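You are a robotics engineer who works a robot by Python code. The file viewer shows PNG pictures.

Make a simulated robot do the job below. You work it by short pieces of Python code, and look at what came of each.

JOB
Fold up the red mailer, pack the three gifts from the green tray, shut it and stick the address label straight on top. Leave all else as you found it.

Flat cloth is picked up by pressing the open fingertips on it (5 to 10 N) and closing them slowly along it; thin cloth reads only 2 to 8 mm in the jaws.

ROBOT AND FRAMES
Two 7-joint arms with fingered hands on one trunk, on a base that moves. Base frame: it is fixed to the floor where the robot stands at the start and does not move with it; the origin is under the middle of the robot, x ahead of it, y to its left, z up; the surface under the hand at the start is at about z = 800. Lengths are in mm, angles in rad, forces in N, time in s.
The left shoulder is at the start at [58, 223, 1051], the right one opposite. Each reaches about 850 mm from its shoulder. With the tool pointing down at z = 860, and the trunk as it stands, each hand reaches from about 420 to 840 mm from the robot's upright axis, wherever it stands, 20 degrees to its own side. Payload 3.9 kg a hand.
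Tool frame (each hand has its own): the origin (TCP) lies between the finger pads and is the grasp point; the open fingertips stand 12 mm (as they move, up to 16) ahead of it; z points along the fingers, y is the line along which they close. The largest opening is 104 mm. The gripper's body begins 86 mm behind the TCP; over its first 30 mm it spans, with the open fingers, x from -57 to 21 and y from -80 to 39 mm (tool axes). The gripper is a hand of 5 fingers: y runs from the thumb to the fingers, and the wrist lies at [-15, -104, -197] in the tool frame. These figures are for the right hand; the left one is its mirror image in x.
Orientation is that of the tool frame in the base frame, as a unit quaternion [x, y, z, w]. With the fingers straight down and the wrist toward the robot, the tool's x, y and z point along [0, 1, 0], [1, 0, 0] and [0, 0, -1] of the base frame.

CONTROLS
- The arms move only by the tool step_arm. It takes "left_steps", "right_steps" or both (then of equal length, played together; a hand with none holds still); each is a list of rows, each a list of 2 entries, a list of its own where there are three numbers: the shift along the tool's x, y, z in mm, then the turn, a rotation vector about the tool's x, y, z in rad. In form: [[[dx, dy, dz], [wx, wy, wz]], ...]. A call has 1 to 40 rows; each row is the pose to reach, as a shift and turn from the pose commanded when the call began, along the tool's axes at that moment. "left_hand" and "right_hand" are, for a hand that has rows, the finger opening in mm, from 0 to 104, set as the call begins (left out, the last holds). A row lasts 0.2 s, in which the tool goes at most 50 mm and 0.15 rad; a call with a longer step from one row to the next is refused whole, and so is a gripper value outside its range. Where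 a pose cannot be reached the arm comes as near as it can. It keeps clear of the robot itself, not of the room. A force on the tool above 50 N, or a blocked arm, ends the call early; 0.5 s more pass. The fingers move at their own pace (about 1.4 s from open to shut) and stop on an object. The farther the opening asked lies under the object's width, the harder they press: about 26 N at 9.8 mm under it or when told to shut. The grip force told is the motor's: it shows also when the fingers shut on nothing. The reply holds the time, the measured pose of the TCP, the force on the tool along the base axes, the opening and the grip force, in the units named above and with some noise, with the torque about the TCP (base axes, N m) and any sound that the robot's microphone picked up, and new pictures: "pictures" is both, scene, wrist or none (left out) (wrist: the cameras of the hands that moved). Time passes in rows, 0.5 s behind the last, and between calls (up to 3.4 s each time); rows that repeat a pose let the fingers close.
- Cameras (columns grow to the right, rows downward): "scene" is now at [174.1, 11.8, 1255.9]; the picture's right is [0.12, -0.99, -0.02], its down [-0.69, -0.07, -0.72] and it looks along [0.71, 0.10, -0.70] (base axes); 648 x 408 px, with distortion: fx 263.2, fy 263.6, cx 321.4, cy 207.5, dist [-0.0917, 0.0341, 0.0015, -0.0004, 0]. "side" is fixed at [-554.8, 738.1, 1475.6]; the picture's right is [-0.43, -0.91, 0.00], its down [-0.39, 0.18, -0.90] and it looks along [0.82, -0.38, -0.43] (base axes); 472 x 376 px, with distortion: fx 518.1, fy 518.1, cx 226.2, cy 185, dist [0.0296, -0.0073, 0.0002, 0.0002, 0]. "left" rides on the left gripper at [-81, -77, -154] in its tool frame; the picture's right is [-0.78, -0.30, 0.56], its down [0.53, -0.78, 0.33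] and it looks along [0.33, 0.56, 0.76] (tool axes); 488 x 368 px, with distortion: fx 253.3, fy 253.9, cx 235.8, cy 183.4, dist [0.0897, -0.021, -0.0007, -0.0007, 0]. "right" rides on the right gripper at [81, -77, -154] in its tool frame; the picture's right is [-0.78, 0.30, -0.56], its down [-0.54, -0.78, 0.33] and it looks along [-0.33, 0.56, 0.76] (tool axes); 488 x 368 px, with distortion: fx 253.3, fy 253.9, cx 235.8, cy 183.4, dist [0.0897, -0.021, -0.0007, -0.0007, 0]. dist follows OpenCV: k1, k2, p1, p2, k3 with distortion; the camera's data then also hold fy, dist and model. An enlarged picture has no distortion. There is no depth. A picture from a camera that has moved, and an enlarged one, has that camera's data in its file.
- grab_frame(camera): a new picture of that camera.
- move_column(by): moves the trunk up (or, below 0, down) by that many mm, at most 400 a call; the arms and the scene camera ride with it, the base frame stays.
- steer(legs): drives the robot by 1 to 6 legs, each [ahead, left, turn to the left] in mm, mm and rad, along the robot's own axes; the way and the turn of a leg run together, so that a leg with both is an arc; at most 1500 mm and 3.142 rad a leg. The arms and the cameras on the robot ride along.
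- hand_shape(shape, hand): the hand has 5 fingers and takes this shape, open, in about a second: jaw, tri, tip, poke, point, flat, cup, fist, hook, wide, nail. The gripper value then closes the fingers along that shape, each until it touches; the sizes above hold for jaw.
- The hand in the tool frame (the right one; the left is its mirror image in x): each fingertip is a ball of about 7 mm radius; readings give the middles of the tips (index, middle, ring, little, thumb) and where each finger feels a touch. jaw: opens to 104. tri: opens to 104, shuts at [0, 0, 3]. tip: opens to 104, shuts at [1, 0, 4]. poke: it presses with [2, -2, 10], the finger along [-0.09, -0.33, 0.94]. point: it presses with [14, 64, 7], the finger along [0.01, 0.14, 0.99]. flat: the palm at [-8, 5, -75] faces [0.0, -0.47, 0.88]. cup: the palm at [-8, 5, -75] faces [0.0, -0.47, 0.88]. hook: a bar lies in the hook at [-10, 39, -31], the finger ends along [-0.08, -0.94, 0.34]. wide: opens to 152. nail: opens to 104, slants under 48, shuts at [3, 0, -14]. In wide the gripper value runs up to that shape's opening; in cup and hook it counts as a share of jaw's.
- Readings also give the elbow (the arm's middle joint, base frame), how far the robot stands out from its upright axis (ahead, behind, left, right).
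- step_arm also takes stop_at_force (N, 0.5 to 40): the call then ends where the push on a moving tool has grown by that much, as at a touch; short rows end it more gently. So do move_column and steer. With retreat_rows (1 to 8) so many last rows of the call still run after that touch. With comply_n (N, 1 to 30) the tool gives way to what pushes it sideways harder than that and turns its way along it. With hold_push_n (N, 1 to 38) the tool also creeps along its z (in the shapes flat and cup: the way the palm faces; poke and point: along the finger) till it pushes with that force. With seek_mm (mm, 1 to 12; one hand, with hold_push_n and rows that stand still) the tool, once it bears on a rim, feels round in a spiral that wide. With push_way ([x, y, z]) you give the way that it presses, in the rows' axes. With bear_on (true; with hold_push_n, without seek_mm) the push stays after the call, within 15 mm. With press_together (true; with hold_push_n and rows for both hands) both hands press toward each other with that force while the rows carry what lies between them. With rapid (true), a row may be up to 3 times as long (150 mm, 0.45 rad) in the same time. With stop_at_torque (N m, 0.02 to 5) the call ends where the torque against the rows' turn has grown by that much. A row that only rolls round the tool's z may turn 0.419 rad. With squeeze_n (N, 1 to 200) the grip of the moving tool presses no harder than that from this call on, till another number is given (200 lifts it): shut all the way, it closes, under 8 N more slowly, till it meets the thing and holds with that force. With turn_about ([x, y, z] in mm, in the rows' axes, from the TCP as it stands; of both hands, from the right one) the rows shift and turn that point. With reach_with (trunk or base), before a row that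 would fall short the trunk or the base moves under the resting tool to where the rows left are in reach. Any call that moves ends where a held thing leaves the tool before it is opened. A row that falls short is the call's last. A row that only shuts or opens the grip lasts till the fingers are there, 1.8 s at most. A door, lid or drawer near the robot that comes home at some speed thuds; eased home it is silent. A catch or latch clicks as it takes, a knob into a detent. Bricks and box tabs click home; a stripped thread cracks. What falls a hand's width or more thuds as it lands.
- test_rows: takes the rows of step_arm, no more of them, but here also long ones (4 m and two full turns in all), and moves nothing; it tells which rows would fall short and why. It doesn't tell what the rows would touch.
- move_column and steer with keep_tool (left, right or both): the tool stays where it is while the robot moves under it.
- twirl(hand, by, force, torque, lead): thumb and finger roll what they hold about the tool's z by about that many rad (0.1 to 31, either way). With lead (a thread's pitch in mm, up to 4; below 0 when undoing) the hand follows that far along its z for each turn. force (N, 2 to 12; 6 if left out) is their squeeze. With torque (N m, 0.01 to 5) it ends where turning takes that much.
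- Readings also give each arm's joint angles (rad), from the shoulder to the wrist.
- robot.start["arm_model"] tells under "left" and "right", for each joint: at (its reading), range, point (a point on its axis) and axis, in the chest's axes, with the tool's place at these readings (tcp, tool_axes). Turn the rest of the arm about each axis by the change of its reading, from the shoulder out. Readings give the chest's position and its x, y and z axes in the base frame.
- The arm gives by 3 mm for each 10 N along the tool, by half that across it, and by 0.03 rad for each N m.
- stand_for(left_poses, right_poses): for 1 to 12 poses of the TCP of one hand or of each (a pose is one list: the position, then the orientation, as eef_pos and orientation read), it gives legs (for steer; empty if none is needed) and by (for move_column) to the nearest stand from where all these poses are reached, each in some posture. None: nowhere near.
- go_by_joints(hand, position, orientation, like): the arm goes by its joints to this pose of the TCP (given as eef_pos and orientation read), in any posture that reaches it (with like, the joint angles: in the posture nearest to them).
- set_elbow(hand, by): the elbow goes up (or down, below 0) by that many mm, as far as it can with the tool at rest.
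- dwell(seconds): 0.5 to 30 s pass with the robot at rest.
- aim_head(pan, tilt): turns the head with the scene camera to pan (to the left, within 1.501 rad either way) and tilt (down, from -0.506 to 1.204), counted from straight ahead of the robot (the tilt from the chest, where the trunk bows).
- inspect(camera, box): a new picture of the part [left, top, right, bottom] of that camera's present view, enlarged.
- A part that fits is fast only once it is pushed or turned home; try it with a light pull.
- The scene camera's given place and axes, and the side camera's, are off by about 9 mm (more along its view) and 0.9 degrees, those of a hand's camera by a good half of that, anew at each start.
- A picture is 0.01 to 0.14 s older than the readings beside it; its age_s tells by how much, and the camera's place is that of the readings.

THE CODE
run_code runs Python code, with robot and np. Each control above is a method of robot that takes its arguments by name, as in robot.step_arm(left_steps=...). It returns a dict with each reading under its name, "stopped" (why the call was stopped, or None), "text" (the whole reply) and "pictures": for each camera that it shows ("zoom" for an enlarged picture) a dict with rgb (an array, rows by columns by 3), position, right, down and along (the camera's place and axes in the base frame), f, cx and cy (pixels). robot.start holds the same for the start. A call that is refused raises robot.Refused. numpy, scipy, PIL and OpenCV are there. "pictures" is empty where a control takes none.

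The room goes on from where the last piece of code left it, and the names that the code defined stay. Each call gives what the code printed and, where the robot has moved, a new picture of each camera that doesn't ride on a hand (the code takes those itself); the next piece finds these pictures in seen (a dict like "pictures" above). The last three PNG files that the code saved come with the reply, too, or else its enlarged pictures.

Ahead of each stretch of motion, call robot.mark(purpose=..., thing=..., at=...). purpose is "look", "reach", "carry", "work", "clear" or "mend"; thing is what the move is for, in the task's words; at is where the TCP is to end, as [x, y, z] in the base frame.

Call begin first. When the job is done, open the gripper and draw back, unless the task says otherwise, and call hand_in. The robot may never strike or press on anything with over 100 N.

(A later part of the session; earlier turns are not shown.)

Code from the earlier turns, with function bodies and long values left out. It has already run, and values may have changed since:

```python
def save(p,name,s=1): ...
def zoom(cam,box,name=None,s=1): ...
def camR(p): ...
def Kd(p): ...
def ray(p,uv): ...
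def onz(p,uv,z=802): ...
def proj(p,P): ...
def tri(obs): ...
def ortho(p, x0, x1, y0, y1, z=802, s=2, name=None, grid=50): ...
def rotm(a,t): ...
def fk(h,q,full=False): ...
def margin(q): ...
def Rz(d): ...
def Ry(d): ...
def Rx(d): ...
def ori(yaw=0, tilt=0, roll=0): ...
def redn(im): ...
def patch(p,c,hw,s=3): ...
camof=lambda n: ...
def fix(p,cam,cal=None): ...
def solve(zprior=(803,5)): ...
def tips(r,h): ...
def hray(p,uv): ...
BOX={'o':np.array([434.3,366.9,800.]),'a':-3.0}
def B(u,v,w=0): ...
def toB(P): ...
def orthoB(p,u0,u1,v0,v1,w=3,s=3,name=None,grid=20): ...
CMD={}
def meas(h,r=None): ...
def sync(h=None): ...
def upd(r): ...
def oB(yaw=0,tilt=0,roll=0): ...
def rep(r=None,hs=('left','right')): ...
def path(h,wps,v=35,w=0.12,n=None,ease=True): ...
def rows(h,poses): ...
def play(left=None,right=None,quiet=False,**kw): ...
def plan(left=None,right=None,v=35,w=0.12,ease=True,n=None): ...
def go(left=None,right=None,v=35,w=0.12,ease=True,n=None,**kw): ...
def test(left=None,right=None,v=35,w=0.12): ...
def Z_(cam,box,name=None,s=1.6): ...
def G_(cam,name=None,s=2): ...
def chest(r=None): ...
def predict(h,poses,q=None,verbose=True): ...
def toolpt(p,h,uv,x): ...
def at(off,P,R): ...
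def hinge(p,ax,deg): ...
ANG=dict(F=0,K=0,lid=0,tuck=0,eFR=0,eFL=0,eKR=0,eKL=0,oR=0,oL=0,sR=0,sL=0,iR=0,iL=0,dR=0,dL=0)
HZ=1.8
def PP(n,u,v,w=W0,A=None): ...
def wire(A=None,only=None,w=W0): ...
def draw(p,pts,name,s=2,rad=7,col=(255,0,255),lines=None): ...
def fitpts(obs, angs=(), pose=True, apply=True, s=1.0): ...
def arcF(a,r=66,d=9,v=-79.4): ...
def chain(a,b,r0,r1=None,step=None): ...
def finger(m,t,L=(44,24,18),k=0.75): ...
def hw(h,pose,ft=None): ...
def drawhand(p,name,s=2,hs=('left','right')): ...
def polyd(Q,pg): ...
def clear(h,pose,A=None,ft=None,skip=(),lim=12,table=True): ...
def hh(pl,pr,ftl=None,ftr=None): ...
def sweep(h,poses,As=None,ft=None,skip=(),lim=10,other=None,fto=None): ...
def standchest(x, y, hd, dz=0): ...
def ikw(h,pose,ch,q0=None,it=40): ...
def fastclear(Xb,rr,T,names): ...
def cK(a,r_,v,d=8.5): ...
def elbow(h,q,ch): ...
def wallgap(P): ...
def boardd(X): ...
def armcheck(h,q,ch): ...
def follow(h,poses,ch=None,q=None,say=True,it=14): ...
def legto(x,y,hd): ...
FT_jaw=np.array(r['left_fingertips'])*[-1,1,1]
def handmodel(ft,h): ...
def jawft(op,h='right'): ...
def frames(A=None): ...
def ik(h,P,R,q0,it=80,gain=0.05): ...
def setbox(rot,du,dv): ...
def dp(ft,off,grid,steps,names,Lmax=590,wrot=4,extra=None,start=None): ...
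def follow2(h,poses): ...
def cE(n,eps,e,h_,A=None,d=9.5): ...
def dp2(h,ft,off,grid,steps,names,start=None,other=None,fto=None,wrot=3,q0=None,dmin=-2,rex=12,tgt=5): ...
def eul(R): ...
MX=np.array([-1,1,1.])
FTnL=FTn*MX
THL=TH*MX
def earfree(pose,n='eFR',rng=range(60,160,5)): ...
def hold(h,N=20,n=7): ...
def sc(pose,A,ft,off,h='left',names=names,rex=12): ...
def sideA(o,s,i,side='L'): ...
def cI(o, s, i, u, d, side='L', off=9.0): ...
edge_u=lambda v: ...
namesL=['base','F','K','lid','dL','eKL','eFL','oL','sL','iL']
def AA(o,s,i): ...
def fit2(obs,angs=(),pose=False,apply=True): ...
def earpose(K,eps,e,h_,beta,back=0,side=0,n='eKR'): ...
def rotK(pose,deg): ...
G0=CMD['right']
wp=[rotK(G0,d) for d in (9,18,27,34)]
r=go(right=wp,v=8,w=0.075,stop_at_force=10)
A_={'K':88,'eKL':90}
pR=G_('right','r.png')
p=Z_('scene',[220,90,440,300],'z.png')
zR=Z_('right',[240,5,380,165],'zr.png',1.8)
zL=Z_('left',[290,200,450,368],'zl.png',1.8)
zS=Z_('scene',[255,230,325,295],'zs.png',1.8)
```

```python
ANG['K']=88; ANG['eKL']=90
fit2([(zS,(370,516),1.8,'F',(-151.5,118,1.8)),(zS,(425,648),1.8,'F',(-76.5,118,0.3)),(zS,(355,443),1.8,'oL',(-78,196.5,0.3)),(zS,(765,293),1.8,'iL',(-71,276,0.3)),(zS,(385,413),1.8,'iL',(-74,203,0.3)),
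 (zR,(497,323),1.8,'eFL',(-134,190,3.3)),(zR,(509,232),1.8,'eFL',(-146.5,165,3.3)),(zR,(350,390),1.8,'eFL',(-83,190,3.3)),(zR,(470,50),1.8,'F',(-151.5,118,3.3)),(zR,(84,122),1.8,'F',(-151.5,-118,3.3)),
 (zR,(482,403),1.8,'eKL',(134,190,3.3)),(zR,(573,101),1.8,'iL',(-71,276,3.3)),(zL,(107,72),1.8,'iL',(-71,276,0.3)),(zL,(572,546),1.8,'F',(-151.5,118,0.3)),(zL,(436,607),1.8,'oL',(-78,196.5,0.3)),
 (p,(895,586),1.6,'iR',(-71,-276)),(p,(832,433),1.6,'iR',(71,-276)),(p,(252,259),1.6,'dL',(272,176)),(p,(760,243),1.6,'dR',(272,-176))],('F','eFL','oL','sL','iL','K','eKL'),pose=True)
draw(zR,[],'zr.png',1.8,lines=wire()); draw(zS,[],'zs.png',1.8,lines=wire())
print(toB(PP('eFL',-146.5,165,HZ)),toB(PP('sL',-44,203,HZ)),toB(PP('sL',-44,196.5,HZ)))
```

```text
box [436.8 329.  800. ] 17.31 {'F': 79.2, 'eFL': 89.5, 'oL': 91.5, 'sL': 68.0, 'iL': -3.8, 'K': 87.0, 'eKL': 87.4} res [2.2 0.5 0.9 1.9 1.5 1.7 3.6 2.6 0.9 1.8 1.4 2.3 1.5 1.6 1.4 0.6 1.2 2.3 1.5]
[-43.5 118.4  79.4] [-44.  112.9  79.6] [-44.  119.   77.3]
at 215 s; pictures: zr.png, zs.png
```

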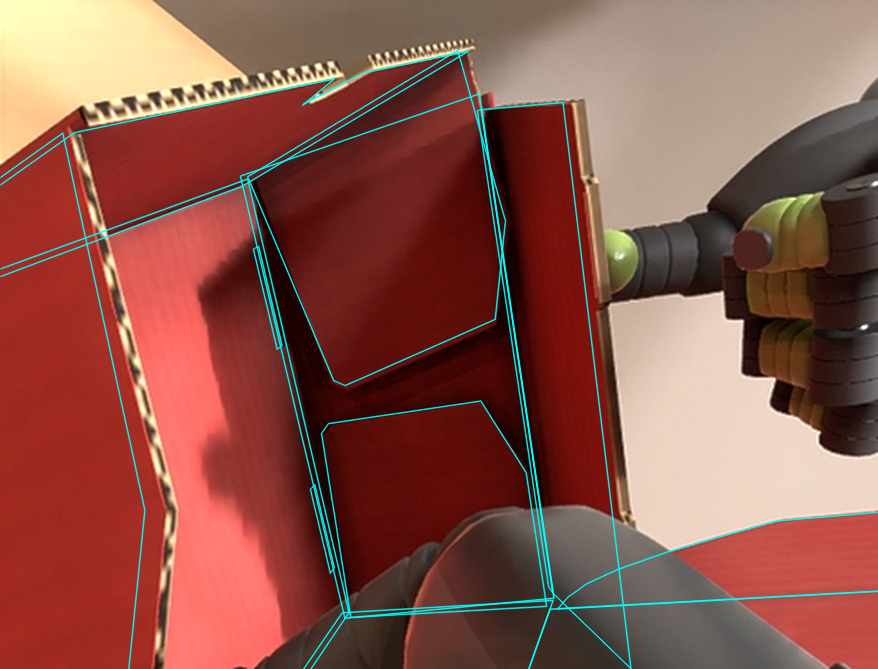

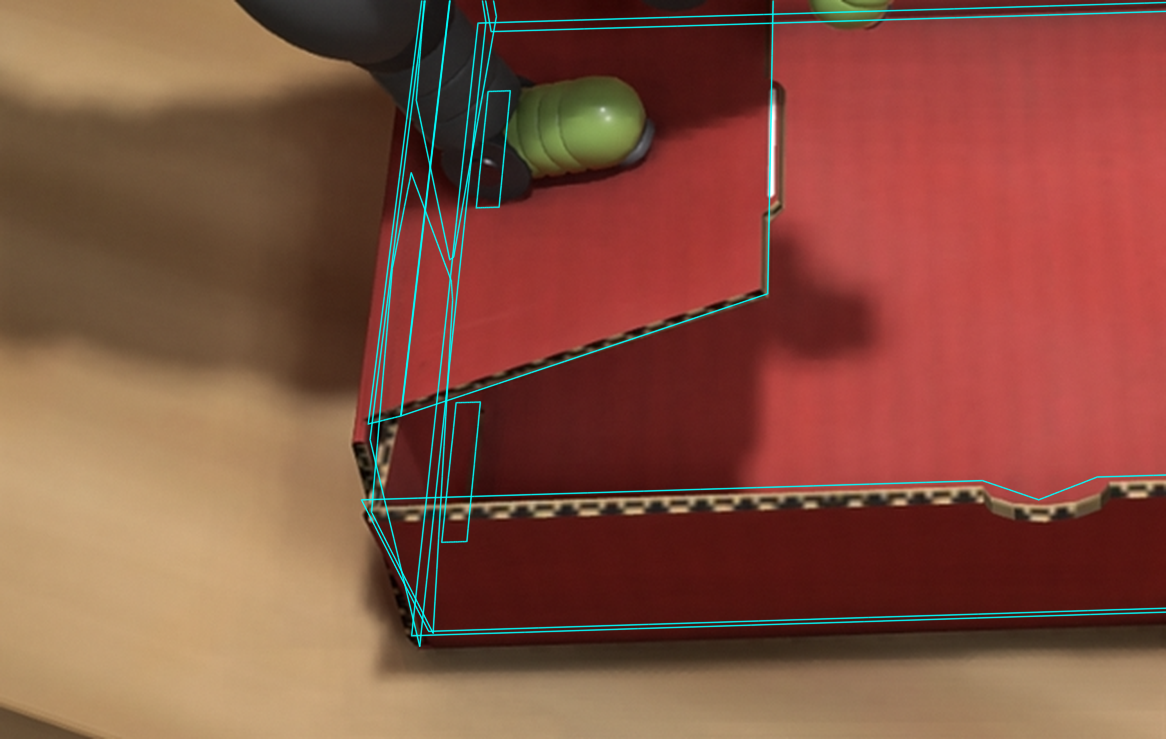

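```python
ANG.update(sideA(91,35,30)); ANG['eFL']=96; ANG['F']=78.5; ANG['eKL']=90; ANG['K']=87
sync('left'); print(toB(CMD['left'][0]+CMD['left'][1]@THL), toB(cI(91,35,30,-33,50)), eul(CMD['left'][1]))
wp=[at(THL,cI(o,s,i,-34,d),oB(*g)) for (o,s,i,d,g) in [(90,42,38,53,(-94,33,0)),(90,50,46,55,(-93,24,0)),(90,58,52,56,(-92,14,0))]]
for x,a in zip(wp,[(90,42,38),(90,50,46),(90,58,52)]): print(toB(x[0]+x[1]@THL).round(),sc(x,sideA(*a),FTnL,THL,names=namesL),hh(x,meas('right'),FTnL,jawft(1)))
follow2('left',wp)
robot.mark(purpose='work',thing='left inner panel of the red mailer',at=wp[-1][0].tolist())
r=go(left=wp,v=9,w=0.07,stop_at_force=6); print(np.round(toB(tips(r,'left')),1)[4]); rep(r,['right'])
zR=Z_('right',[240,5,380,165],'zr.png',1.8)
zS=Z_('scene',[255,215,345,300],'zs.png',1.8)
```

```text
[-32.   77.2 107.5] [-33.   73.8 111.1] [-94.  41.   0.]
[-34.  66. 100.] (2.0, 'th') (103, 'idx', 'palm')
[-34.  60.  85.] (0.5, 'th') (90, 'idx', 'palm')
[-34.  60.  70.] (-1.3, 'th') (81, 'idx', 'palm')
0.56/116 0.44/132 0.36/150 [-155.3  398.1  379.2]
left tcpB [-33.9  27.6  91. ] F [0.4 1.4 3.1] w 44.5 g 0.0 elbB [-166.6  428.4  359.8] marg 0.45
  > left_touch: [-, -, -, -, [0.8, -53.7, -13.8]]
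  > right_touch: [[8.0, -0.2, 3.3], [-9.2, -1.0, 3.4], [-26.7, -3.4, -0.8], -, [0.6, -2.9, 2.4]]
  > left joints allow a turn about the tool's z of: [6.283, -4.014]
  > stopped in row 6 (left hand): the force on the tool changed by as much as was asked; the commanded pose now lies on the row's line, as far along as the tool got
[-34.1  61.3  92.1]
right tcpB [  26.2 -131.8   48.5] F [0.5 0.3 0.8] w 0.0 g 17.7 elbB [-248.8 -444.6  215.1] marg 0.81
  > left_touch: [-, -, -, -, [0.8, -53.7, -13.8]]
  > right_touch: [[8.0, -0.2, 3.3], [-9.2, -1.0, 3.4], [-26.7, -3.4, -0.8], -, [0.6, -2.9, 2.4]]
  > left joints allow a turn about the tool's z of: [6.283, -4.014]
  > stopped in row 6 (left hand): the force on the tool changed by as much as was asked; the commanded pose now lies on the row's line, as far along as the tool got
at 217 s; pictures: scene, side, zr.png, zs.png
```

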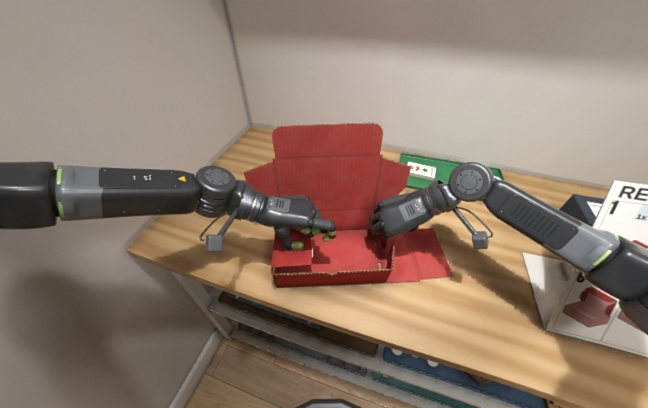

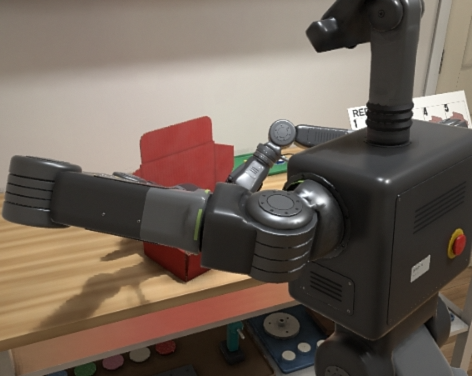

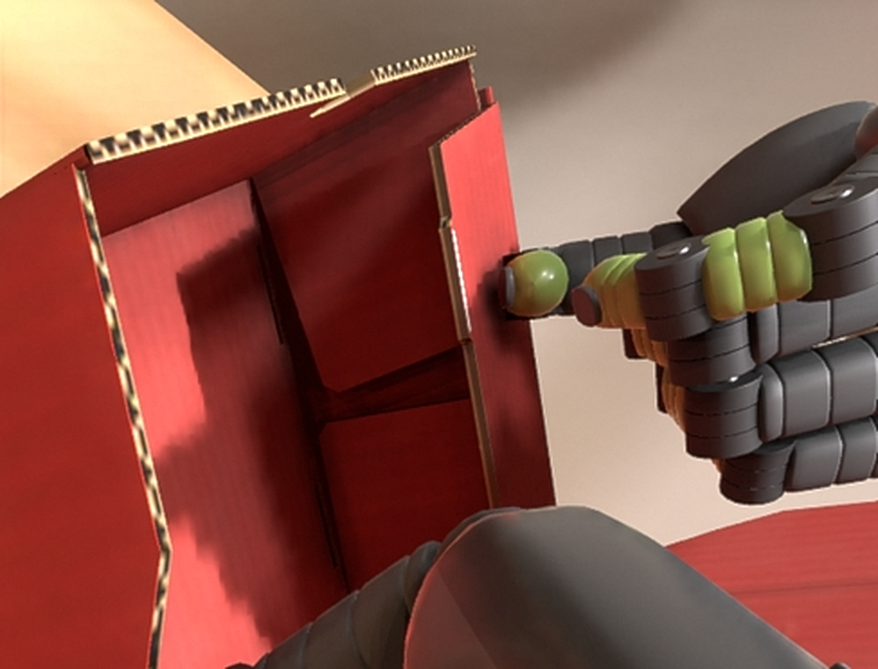

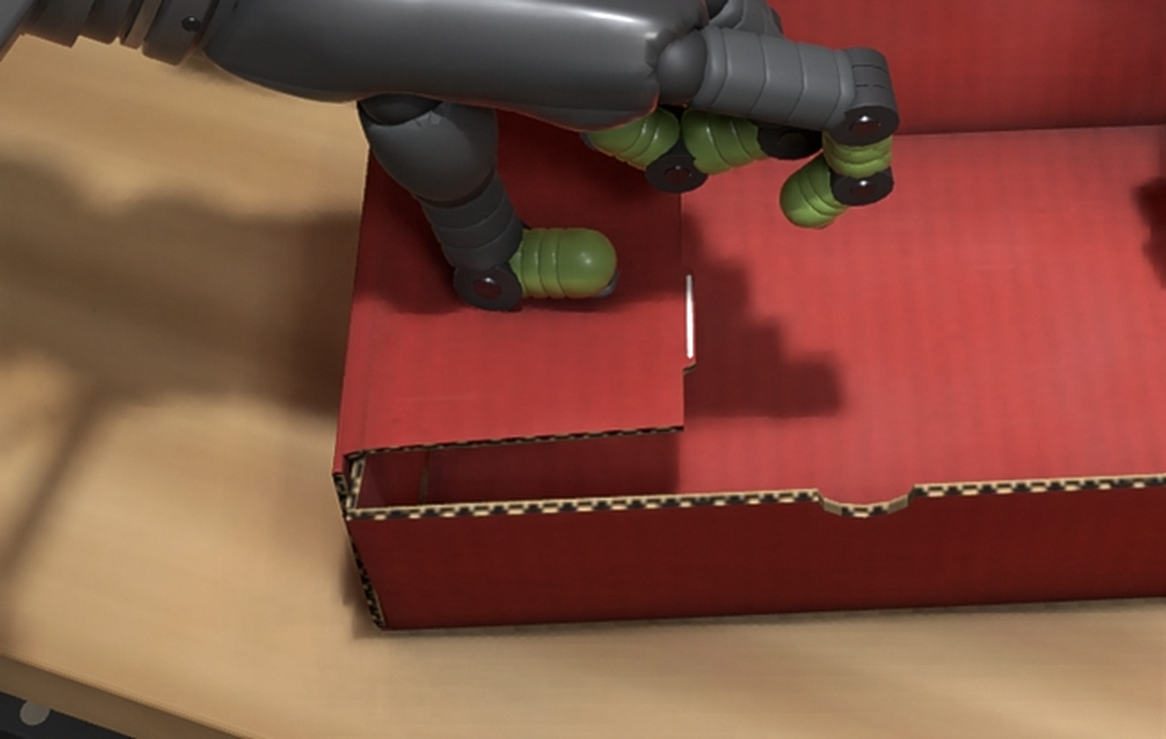

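```python
ANG.update(sideA(90,45,43))
fit2([(zS,(347,513),1.8,'F',(-151.5,118,1.8)),(zS,(383,628),1.8,'F',(-76.5,118,0.3)),(zS,(333,472),1.8,'oL',(-78,196.5,0.3)),(zS,(683,428),1.8,'iL',(-71,276,0.3)),
 (zR,(470,58),1.8,'F',(-151.5,118,3.3)),(zR,(90,160),1.8,'F',(-151.5,-118,3.3)),(zR,(250,181),1.8,'base',(-75,118,3.3)),(zR,(431,149),1.8,'iL',(-71,276,3.3)),(zR,(162,553),1.8,'eFR',(-146.5,-165,1.8)),(zR,(330,392),1.8,'eFL',(-83,190,3.3))],('F','oL','iL','eFL','eFR'),pose=True,apply=False)
print(r['text'])
```

```text
box [437.7 327.3 800. ] 18.00 {'F': 81.5, 'oL': 92.4, 'iL': 43.7, 'eFL': 95.2, 'eFR': 76.0} res [2.2 0.8 0.6 2.2 0.3 1.6 2.4 1.6 0.9 0.3]
t: 217.1
left_eef_pos: [396.3, 345.2, 891.0]
left_orientation: [0.968, 0.121, 0.03, 0.217]
left_force: [0.0, 1.5, 3.1]
left_moment: [0.19, 0.04, 0.0]
left_gripper_width: 44.5
left_grip_force: 0.0
left_shape: nail
left_fingertips: [[-0.9, 28.6, -14.5], [8.1, -4.5, -46.6], [24.7, -6.4, -56.6], [37.5, -7.9, -61.5], [-2.0, -30.0, -15.4]]
left_touch: [-, -, -, -, [0.8, -53.7, -13.8]]
left_joint angles: [1.803, 0.682, -2.117, 1.74, -0.129, 0.524, 1.47]
left_elbow: [150.3, 688.4, 1159.8]
right_eef_pos: [501.0, 210.9, 848.5]
right_orientation: [-0.314, 0.92, 0.078, 0.221]
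right_force: [0.4, 0.4, 0.8]
right_moment: [0.0, -0.02, 0.0]
right_gripper_width: 0.0
right_grip_force: 17.7
right_shape: jaw
right_fingertips: [[7.2, 4.8, 2.6], [-11.0, 3.9, 3.7], [-26.8, 2.8, 0.7], [-41.8, 1.9, -11.9], [0.8, -7.5, 2.4]]
right_touch: [[8.0, -0.2, 3.3], [-9.2, -1.0, 3.4], [-26.7, -3.4, -0.8], -, [0.6, -2.9, 2.4]]
right_joint angles: [1.084, 0.846, -1.086, 1.703, 1.731, -1.049, -1.473]
right_elbow: [331.5, -169.5, 1015.1]
left joints allow a turn about the tool's z of: [6.283, -4.014]
trunk travel left (down, up): [-246.0, 145.0]
robot x, y, heading: [-18.2, 208.9, 0.283]
stands out: [539.0, 395.0, 495.0, 535.0]
chest position: [-24.9, 203.9, 1130.4]
chest axes: [[0.9567, 0.2802, -0.0786], [-0.2811, 0.9597, -0.0001], [0.0754, 0.0222, 0.9969]]
head pan, tilt: [0.0, 0.719]
stops so far: 1
stopped in row 6 (left hand): the force on the tool changed by as much as was asked; the commanded pose now lies on the row's line, as far along as the tool got
at 217 s; pictures: none, as the robot has not moved
```

```python
BOX['o']=np.array([437.2,328.0,800]); BOX['a']=17.7
ANG.update(sideA(91,45,43)); ANG['F']=81; ANG['eFL']=93; ANG['eFR']=72
sync('left'); S0=CMD['left']; print(toB(S0[0]+S0[1]@THL),eul(S0[1]))
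relS=[(83,39,38,55,28),(72,33,32,57,33),(60,27,26,58,38)]
rel=[at(THL,cI(o,s,i,-32,d),oB(-92,t_,0)) for o,s,i,d,t_ in relS]
rel+=[at(THL,B(-24,185,134),oB(-91,44,0)),at(THL,B(-14,238,122),oB(-90,50,0))]
for x in rel: print(toB(x[0]+x[1]@THL).round(),toB(x[0]).round(),[sc(x,sideA(*a),FTnL,THL,names=['oL','sL','iL','dL','lid']) for a in [(48,20,20),(55,25,25),(62,28,28)]])
print([sc(rel[-1],sideA(*a),FT_jaw*MX,np.array([0,0,500.]),names=['oL','sL','iL','dL','lid']) for a in [(48,20,20),(55,25,25),(62,28,28)]])
follow2('left',rel)
def tipoff(op): f=jawft(op,'left'); return (f[0]+f[1])/2*[0,1,1]
def rollpose(o,s,i,d,op,tau,u=-12): return at(tipoff(op),cI(o,s,i,u,d,off=8.7),oB(-90,tau,0))
S2=[(55,25,25,56,70,50),(70,32,32,55,70,47),(82,39,39,54,70,40),(89,46,46,53,68,30),(89,60,58,52,54,15),(89,70,68,51,40,7),(89,80,78,50,25,2),(90,90,90,49,9.5,0)]
for o,s,i,d,op,tau in S2:
    x=rollpose(o,s,i,d,op,tau); f=jawft(op,'left'); th=toB(x[0]+x[1]@f[4]); Tw=frames(sideA(o,s,i))['oL']; q=(th-Tw[:3,3])@Tw[:3,:3]
    c=clear('left',x,{**sideA(o,s,i),'F':85},f,lim=6)
    print((o,s+i,op,tau),'tcp',toB(x[0]).round(),'thumb',th.round(),'gap %.1f r %.0f'%(HZ-q[2]-8.7,q[1]-121),{k:round(v) for k,v in c.items() if 'eFL' not in k and 'eKL' not in k})
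follow2('left',[rollpose(*x) for x in S2])
```

```text
[-32.3  62.   92.2] [-93.  25.   0.]
[-32.  78. 110.] [-33.  45. 110.] [(35.8, 'wrist'), (11.7, 'th'), (-12.0, 'th')]
[-32. 107. 125.] [-33.  74. 129.] [(13.9, 'th'), (-7.6, 'th'), (-7.7, 'th')]
[-32. 145. 131.] [-33. 112. 137.] [(-9.9, 'th'), (-1.8, 'th'), (16.5, 'mid')]
[-24. 185. 134.] [-24. 153. 143.] [(11.7, 'th'), (26.9, 'idxT'), (67.5, 'th')]
[-14. 238. 122.] [-14. 207. 135.] [(29.7, 'idxT'), (95.1, 'idxT'), (99.0, 'wrist')]
[(34.1, 'idxT'), (34.5, 'idxT'), (77.2, 'thT')]
0.47/115 0.53/98 0.58/85 0.63/78 0.67/75 [-258.9  520.3  304.7]
(55, 50, 70, 50) tcp [-12. 191.  98.] thumb [-12. 215.  62.] gap 33.2 r 103 {'idx/iL': 5, 'ringT/iL': 3, 'mid/iL': 5, 'idxT/iL': 0, 'midT/iL': 0}
(70, 64, 70, 47) tcp [-12. 146.  98.] thumb [-12. 172.  64.] gap 18.1 r 76 {'idx/iL': 6, 'ringT/iL': 4, 'mid/iL': 6, 'idxT/iL': 0, 'midT/iL': 0}
(82, 78, 70, 40) tcp [-12. 116.  86.] thumb [-12. 146.  55.] gap 8.6 r 57 {'idx/iL': 5, 'ringT/iL': 3, 'mid/iL': 5, 'idxT/iL': 0, 'midT/iL': 0}
(89, 92, 68, 30) tcp [-12. 103.  75.] thumb [-12. 137.  50.] gap 6.2 r 48 {'thT/oL': 6, 'idx/iL': 5, 'ringT/iL': 3, 'mid/iL': 5, 'idxT/iL': 0, 'midT/iL': 0}
(89, 118, 54, 15) tcp [-12. 101.  62.] thumb [-12. 133.  48.] gap 2.6 r 47 {'th/oL': 5, 'thT/oL': 2, 'idx/iL': 5, 'ringT/iL': 3, 'mid/iL': 5, 'idxT/iL': 0, 'midT/iL': 0}
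(89, 138, 40, 7) tcp [-12. 103.  51.] thumb [-12. 130.  43.] gap -0.8 r 41 {'th/oL': 1, 'thT/oL': -1, 'idx/iL': 5, 'ringT/iL': 3, 'mid/iL': 5, 'idxT/iL': 0, 'midT/iL': 0}
(89, 158, 25, 2) tcp [-12. 108.  41.] thumb [-12. 128.  36.] gap -2.1 r 34 {'th/oL': 0, 'thT/oL': -2, 'idx/iL': 4, 'ringT/iL': 2, 'mid/iL': 4, 'idxT/iL': 0, 'midT/iL': 0}
(90, 180, 9.5, 0) tcp [-12. 118.  33.] thumb [-12. 130.  29.] gap 0.5 r 28 {'th/oL': 3, 'thT/oL': 0, 'lit/iL': 4, 'ring/iL': 4, 'idx/iL': 3, 'litT/iL': 3, 'ringT/iL': 1, 'mid/iL': 3, 'idxT/iL': 0, 'midT/iL': 0}
0.72/81 0.71/85 0.65/91 0.54/98 0.38/115 0.38/125 0.38/129 0.38/128 [-167.3  429.5  371.2]
at 217 s; pictures: none, as the robot has not moved
```

```python
robot.mark(purpose='reach',thing='left inner panel of the red mailer (jaw grip)',at=rel[-1][0].tolist())
r=go(left=rel,v=20); sync('left')
r=upd(robot.hand_shape(shape='jaw',hand='left')); rep(r)
pR=G_('right','r.png'); pC=G_('left','l.png')
p=Z_('scene',[200,150,400,300],'z.png')
```

```text
left tcpB [-15.9 205.4 133.9] F [0.4 0.2 0.2] w 44.5 g 0.0 elbB [-262.1  521.1  302.8] marg 0.69
  > right_touch: [[10.0, -1.3, 2.3], [-12.5, -2.8, 3.3], [-26.5, -3.8, -0.7], -, [0.7, -4.1, 3.5]]
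  > left joints allow a turn about the tool's z of: [4.712, -1.396]
left tcpB [-15.7 205.4 133.8] F [0.8 0.5 0.9] w 94.0 g 0.1 elbB [-263.1  520.6  302.4] marg 0.69
right tcpB [  24.9 -129.6   49.6] F [-0.4  0.1  0.8] w 0.0 g 17.6 elbB [-252.  -441.8  215.1] marg 0.81
  > right_touch: [[9.3, -2.3, 3.1], [-11.7, -2.8, 2.8], [-27.1, -4.3, -1.1], -, [1.0, -5.0, 2.7]]
at 223 s; pictures: scene, side, r.png, l.png, z.png
```

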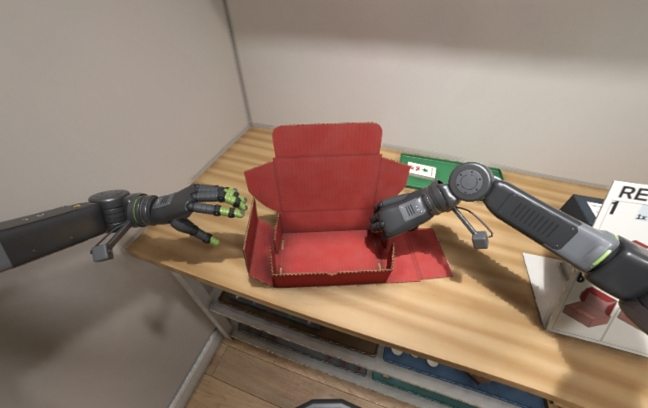

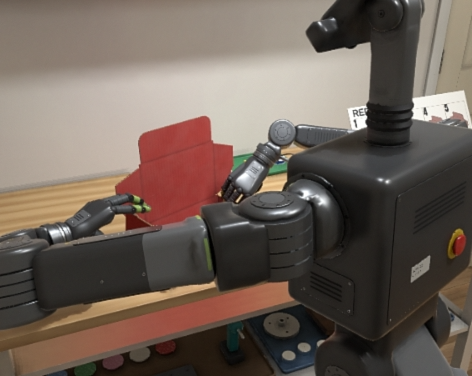

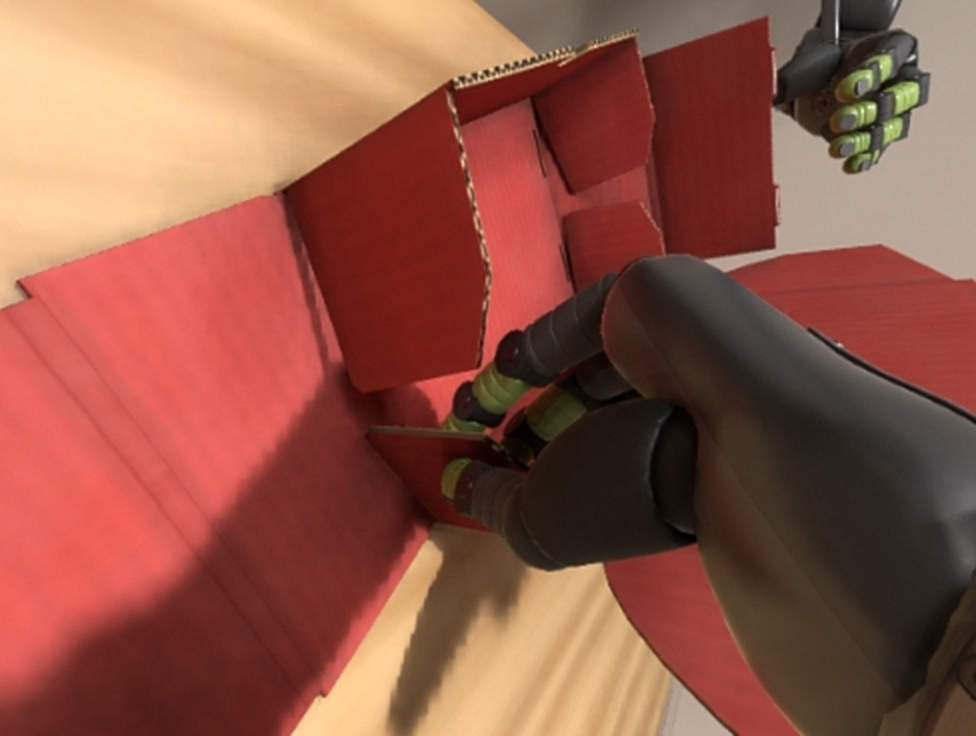

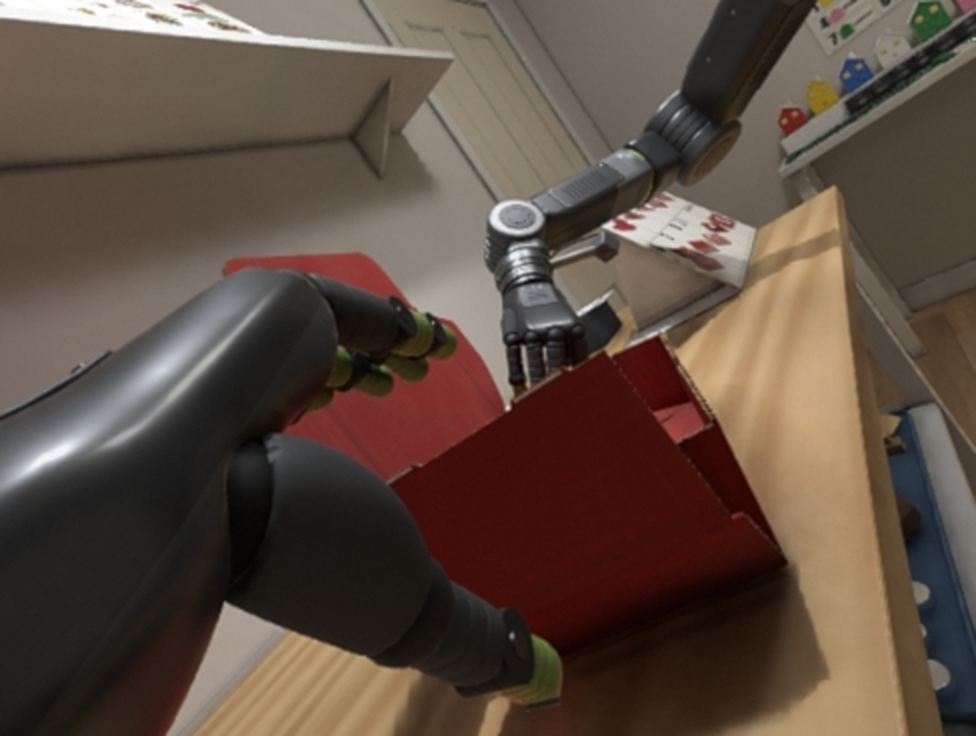

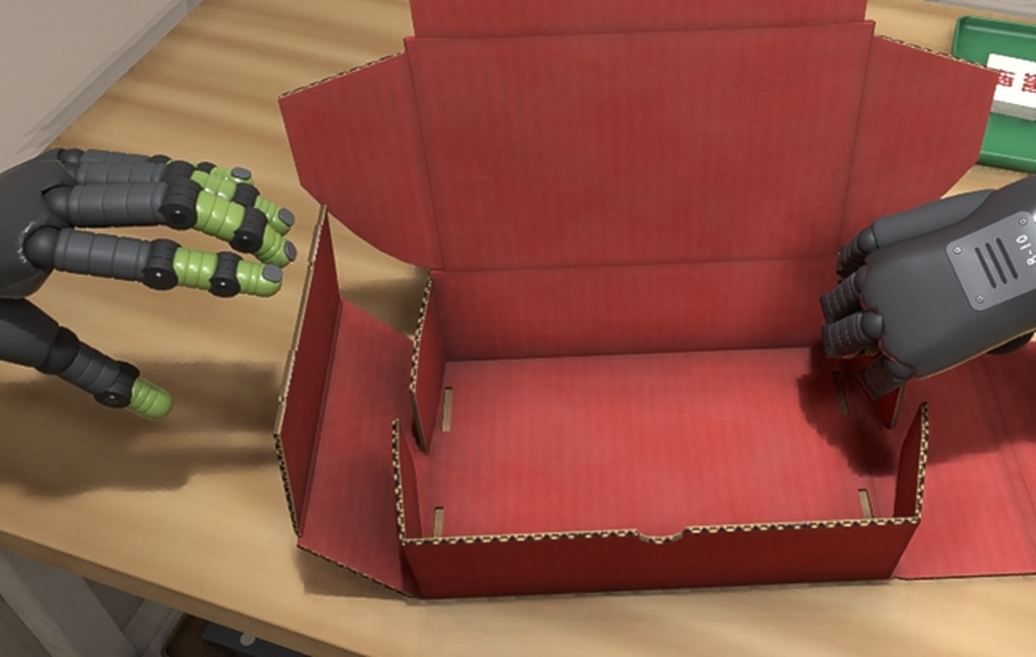

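```python
ANG.update(sideA(48,28,28)); ANG['eFL']=80; ANG['eKL']=76
fit2([(p,(404,542),1.6,'F',(-151.5,118,1.8)),(p,(920,521),1.6,'F',(-151.5,-118,1.8)),(p,(418,597),1.6,'F',(-76.5,118,0.3)),(p,(893,578),1.6,'F',(-76.5,-118,0.3)),(p,(298,546),1.6,'oL',(-78,196.5,1.8)),(p,(277,433),1.6,'iL',(-71,276,1.8)),(p,(325,206),1.6,'iL',(71,276,1.8)),
 (p,(280,99),1.6,'dL',(272,176,3.3)),(p,(996,71),1.6,'dR',(272,-176,3.3)),(p,(425,450),1.6,'eKL',(81,189,1.8)),
 (pC,(606,351),2,'iL',(-71,276,0.3)),(pC,(745,512),2,'oL',(-78,196.5,0.3)),(pC,(787,564),2,'oL',(-78,121,0.3)),(pR,(768,17),2,'iL',(-71,276,3.3)),(pR,(775,247),2,'iL',(71,276,3.3)),(pR,(18,281),2,'oR',(-78,-196.5,3.3)),(pR,(323,697),2,'oR',(78,-196.5,3.3))],('F','oL','iL','K','eKL'),pose=True)
draw(p,[],'z.png',1.6,lines=wire())
```

```text
box [436.6 326.4 800. ] 18.25 {'F': 80.8, 'oL': 50.8, 'iL': 17.4, 'K': 86.8, 'eKL': 85.8} res [1.4 0.6 3.9 2.3 0.7 0.5 1.1 2.3 1.5 1.  2.2 2.4 1.  3.  1.3 0.7 0.7]
at 223 s; pictures: z.png
```

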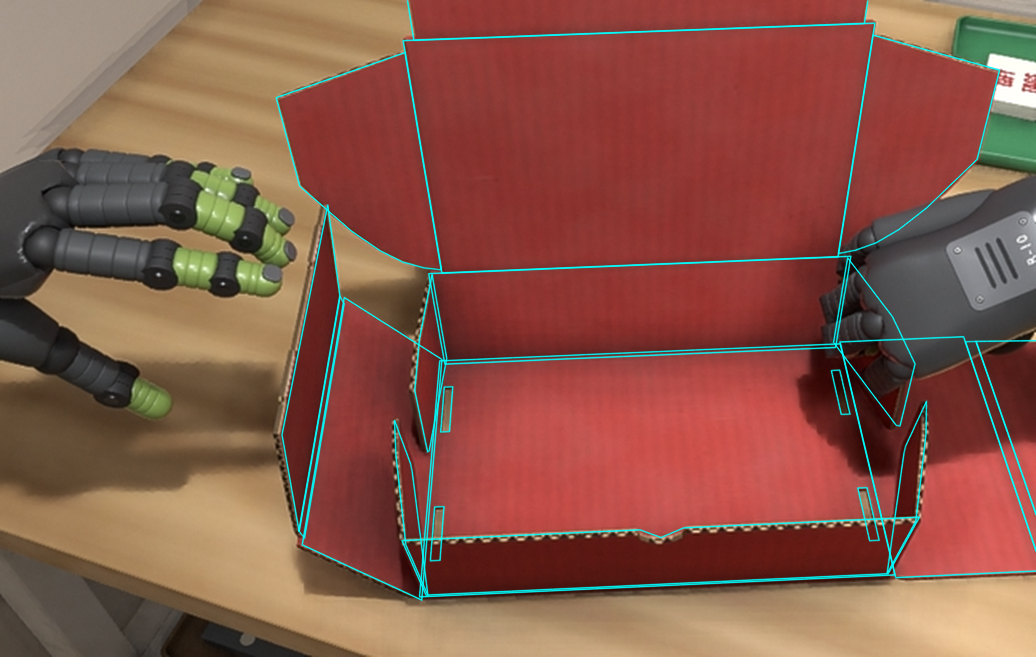

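```python
ANG.update(sideA(51,23,22.5)); BOX['o']=np.array([436.8,326.6,800]); BOX['a']=18.2
S2a=[(51,23,22.5,56,68,50),(67,29,28,55,68,47),(83,36,35,54,68,42),(89,42,41,53,68,35),(89,48,47,53,68,28)]
w0=rollpose(*S2a[0]); appr=(w0[0]+Rz(BOX['a'])@np.array([0,20,10.]),w0[1])
wp=[appr]+[rollpose(*x) for x in S2a]
print([toB(x[0]).round().tolist() for x in wp]); follow2('left',wp)
robot.mark(purpose='work',thing='left inner panel of the red mailer (roll over)',at=rollpose(90,90,90,49,9.5,0)[0].tolist())
r=go(left=wp,v=13,w=0.09,left_hand=68); rep(r,['right']); print(np.round(toB(tips(r,'left')),1))
zR=Z_('right',[240,5,380,165],'zr.png',1.8)
zS=Z_('scene',[235,190,365,300],'zs.png',1.8); draw(zS,[],'zs.png',1.8,lines=wire(sideA(89,48,47)))
```

```text
[[-12.0, 223.0, 106.0], [-12.0, 203.0, 96.0], [-12.0, 158.0, 103.0], [-12.0, 117.0, 91.0], [-12.0, 104.0, 80.0], [-12.0, 103.0, 73.0]]
0.68/76 0.69/79 0.68/82 0.65/90 0.57/95 0.48/99 [-193.3  474.6  333.9]
left tcpB [-13.8 103.9  73.9] F [-0.5  1.4  2.4] w 67.7 g 0.0 elbB [-192.7  473.4  334.4] marg 0.46
  > left_touch: [-, [10.1, 41.0, 12.0], -, -, -]
  > right_touch: [[8.5, -1.0, 3.2], [-11.8, -3.2, 3.5], [-26.5, -2.8, -0.2], -, [0.3, -4.9, 3.0]]
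  > left joints allow a turn about the tool's z of: [6.283, -4.189]
right tcpB [  24.5 -128.7   49.5] F [-0.9  0.2  1. ] w 0.0 g 18.0 elbB [-254.3 -436.7  211.9] marg 0.81
  > left_touch: [-, [10.1, 41.0, 12.0], -, -, -]
  > right_touch: [[8.5, -1.0, 3.2], [-11.8, -3.2, 3.5], [-26.5, -2.8, -0.2], -, [0.3, -4.9, 3.0]]
  > left joints allow a turn about the tool's z of: [6.283, -4.189]
[[-19.9  65.6  89. ]
 [ -2.6  66.   90.8]
 [ 13.8  66.6  92.7]
 [ 29.3  71.7 106.1]
 [-13.3 139.   51.7]]
at 227 s; pictures: scene, side, zr.png, zs.png
```

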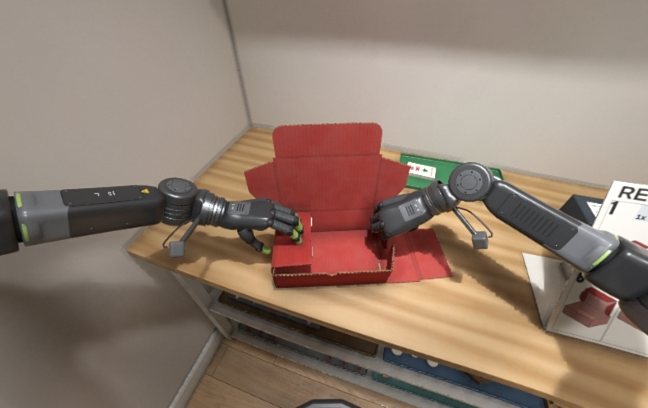

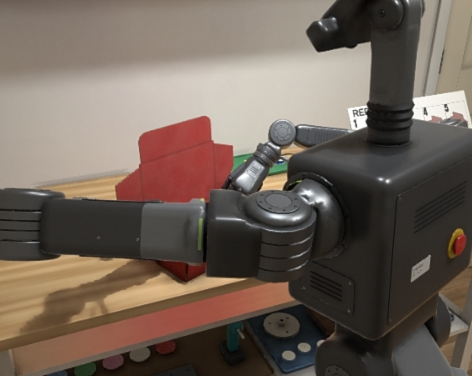

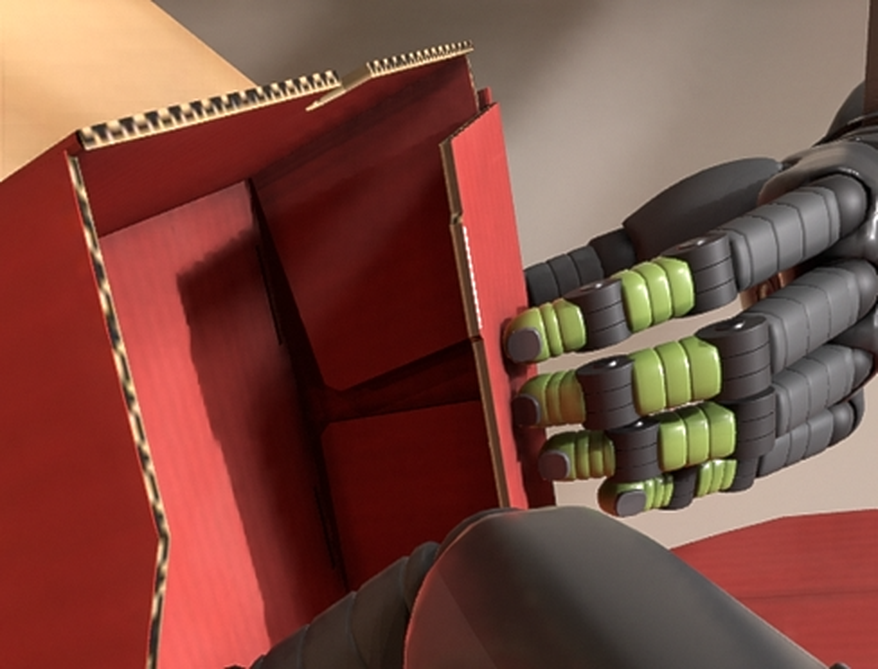

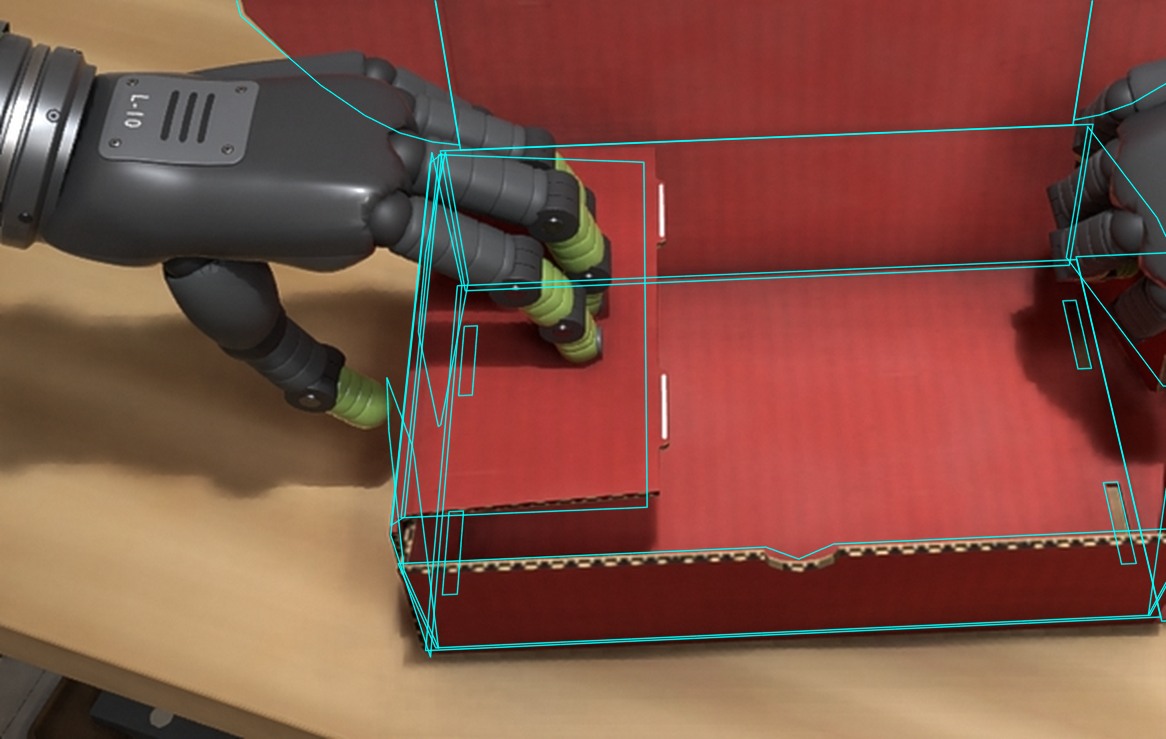

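```python
r=go(left=[rollpose(89,54,52,51,60,22),rollpose(89,60,58,51,52,15)],v=5,w=0.07,ease=False,left_hand=52,squeeze_n=14); print(np.round(toB(tips(r,'left')),1)[[0,4]])
f=np.array(r['left_force'])
if np.linalg.norm(f)<9:
    r=go(left=[rollpose(89,70,68,50,39,7)],v=5,w=0.06,ease=False,left_hand=39); print(np.round(toB(tips(r,'left')),1)[[0,4]])
rep(r,['right'])
zR=Z_('right',[240,5,380,165],'zr.png',1.8)
zS=Z_('scene',[235,190,365,300],'zs.png',1.8)
```

```text
left tcpB [-12.5 102.8  64.4] F [ 0.5 -0.3  2.1] w 52.1 g 0.0 elbB [-175.7  448.   383.7] marg 0.27
  > left_touch: [[-6.1, 30.0, 9.5], [10.5, 35.2, 11.8], -, -, -]
  > right_touch: [[8.3, -1.1, 3.6], [-11.6, -3.5, 2.7], [-26.3, -4.6, 0.2], -, [0.1, -4.8, 3.5]]
  > left joints allow a turn about the tool's z of: [6.109, -3.84]
[[-18.7  68.8  69.7]
 [-12.5 131.9  53.9]]
left tcpB [-13.5 103.   53.2] F [ 0.5 -1.1  3.9] w 42.4 g 4.8 elbB [-164.8  422.9  406.7] marg 0.20
  > left_touch: [[-6.6, 25.2, 7.9], [14.4, 27.5, 9.7], [27.7, 22.6, 4.8], -, [-0.6, -20.0, 3.6]]
  > right_touch: [[7.6, -1.2, 3.3], [-12.0, -3.1, 3.1], [-27.0, -2.3, 0.2], -, [0.2, -4.7, 3.3]]
  > left joints allow a turn about the tool's z of: [5.585, -0.349]
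[[-19.1  73.6  53.2]
 [-13.5 128.5  47.8]]
right tcpB [  24.5 -129.    49.5] F [0.3 0.5 1.1] w 0.0 g 17.8 elbB [-251.6 -437.   214.7] marg 0.81
  > left_touch: [[-6.6, 25.2, 7.9], [14.4, 27.5, 9.7], [27.7, 22.6, 4.8], -, [-0.6, -20.0, 3.6]]
  > right_touch: [[7.6, -1.2, 3.3], [-12.0, -3.1, 3.1], [-27.0, -2.3, 0.2], -, [0.2, -4.7, 3.3]]
  > left joints allow a turn about the tool's z of: [5.585, -0.349]
at 229 s; pictures: scene, side, zr.png, zs.png
```

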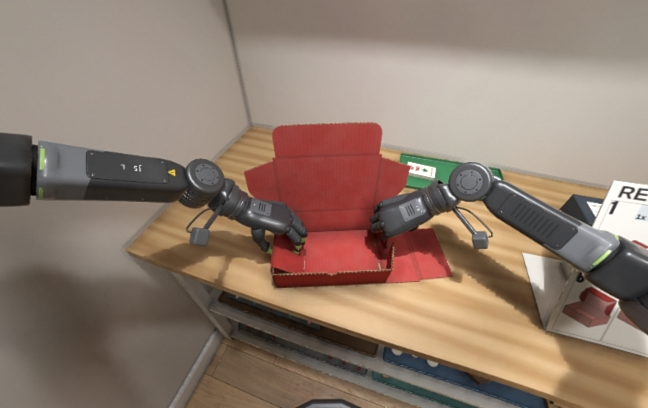

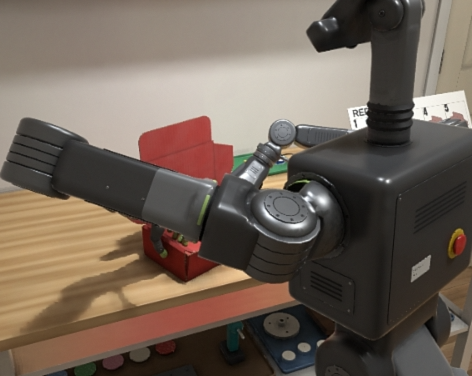

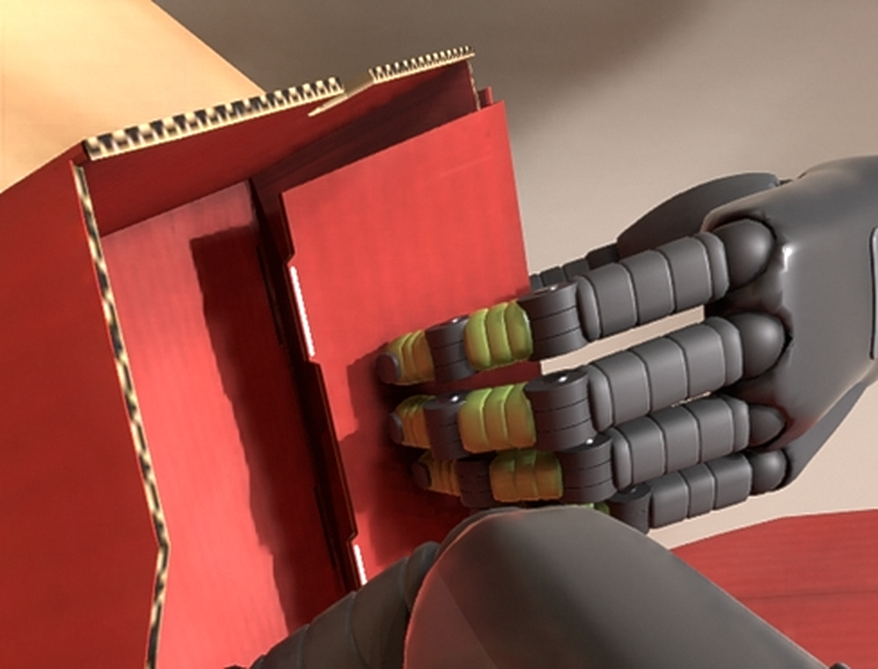

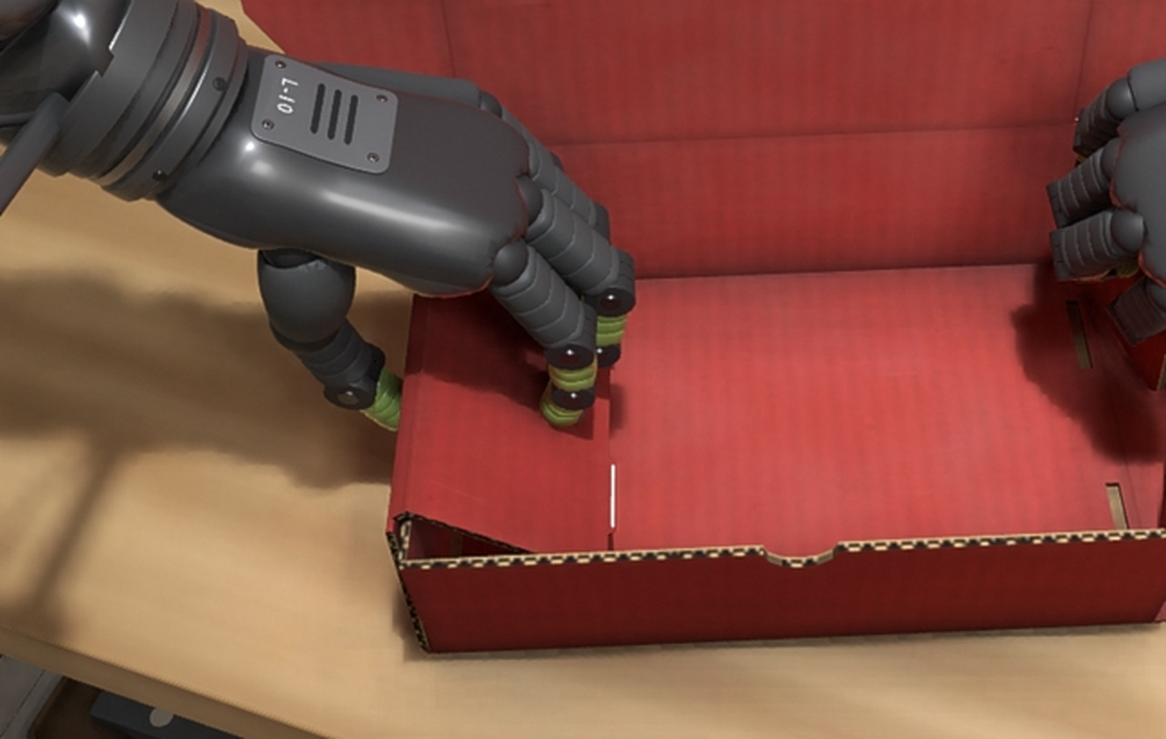

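```python
r=go(left=[rollpose(89.5,80,78,49,25,4)],v=5,w=0.06,ease=False,left_hand=24,squeeze_n=20); print(np.round(toB(tips(r,'left')),1)[[0,4]])
f=np.array(r['left_force'])
if np.linalg.norm(f)<10:
    fin=(B(-12,117.2,32),oB(-90,2,0))
    ps=plan(left=[fin],v=5,w=0.06,ease=False)['left']
    r=play(left=ps+[fin]*2,left_hand=0,squeeze_n=26); print(np.round(toB(tips(r,'left')),1)[[0,4]])
rep(r,['right'])
zR=Z_('right',[240,5,380,165],'zr.png',1.8)
zS=Z_('scene',[235,190,365,300],'zs.png',1.8)
```

```text
left tcpB [-11.4 106.2  47.8] F [-1.1 -3.3 12.5] w 40.8 g 4.9 elbB [-163.4  421.2  402.2] marg 0.22
  > left_touch: [[-6.1, 24.6, 6.7], [12.9, 27.1, 8.9], [27.9, 23.2, 4.0], -, [0.2, -17.1, 3.5]]
  > right_touch: [[8.3, -0.8, 2.5], [-12.0, -1.5, 3.2], [-26.9, -2.7, -0.5], -, [-0.2, -5.3, 2.6]]
  > left joints allow a turn about the tool's z of: [5.585, -0.349]
[[-16.9  77.4  46.2]
 [-10.9 129.9  44.6]]
right tcpB [  23.9 -129.4   48.1] F [1.  1.  0.7] w 0.0 g 17.6 elbB [-252.6 -436.   208.4] marg 0.81
  > left_touch: [[-6.1, 24.6, 6.7], [12.9, 27.1, 8.9], [27.9, 23.2, 4.0], -, [0.2, -17.1, 3.5]]
  > right_touch: [[8.3, -0.8, 2.5], [-12.0, -1.5, 3.2], [-26.9, -2.7, -0.5], -, [-0.2, -5.3, 2.6]]
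  > left joints allow a turn about the tool's z of: [5.585, -0.349]
at 230 s; pictures: scene, side, zr.png, zs.png
```

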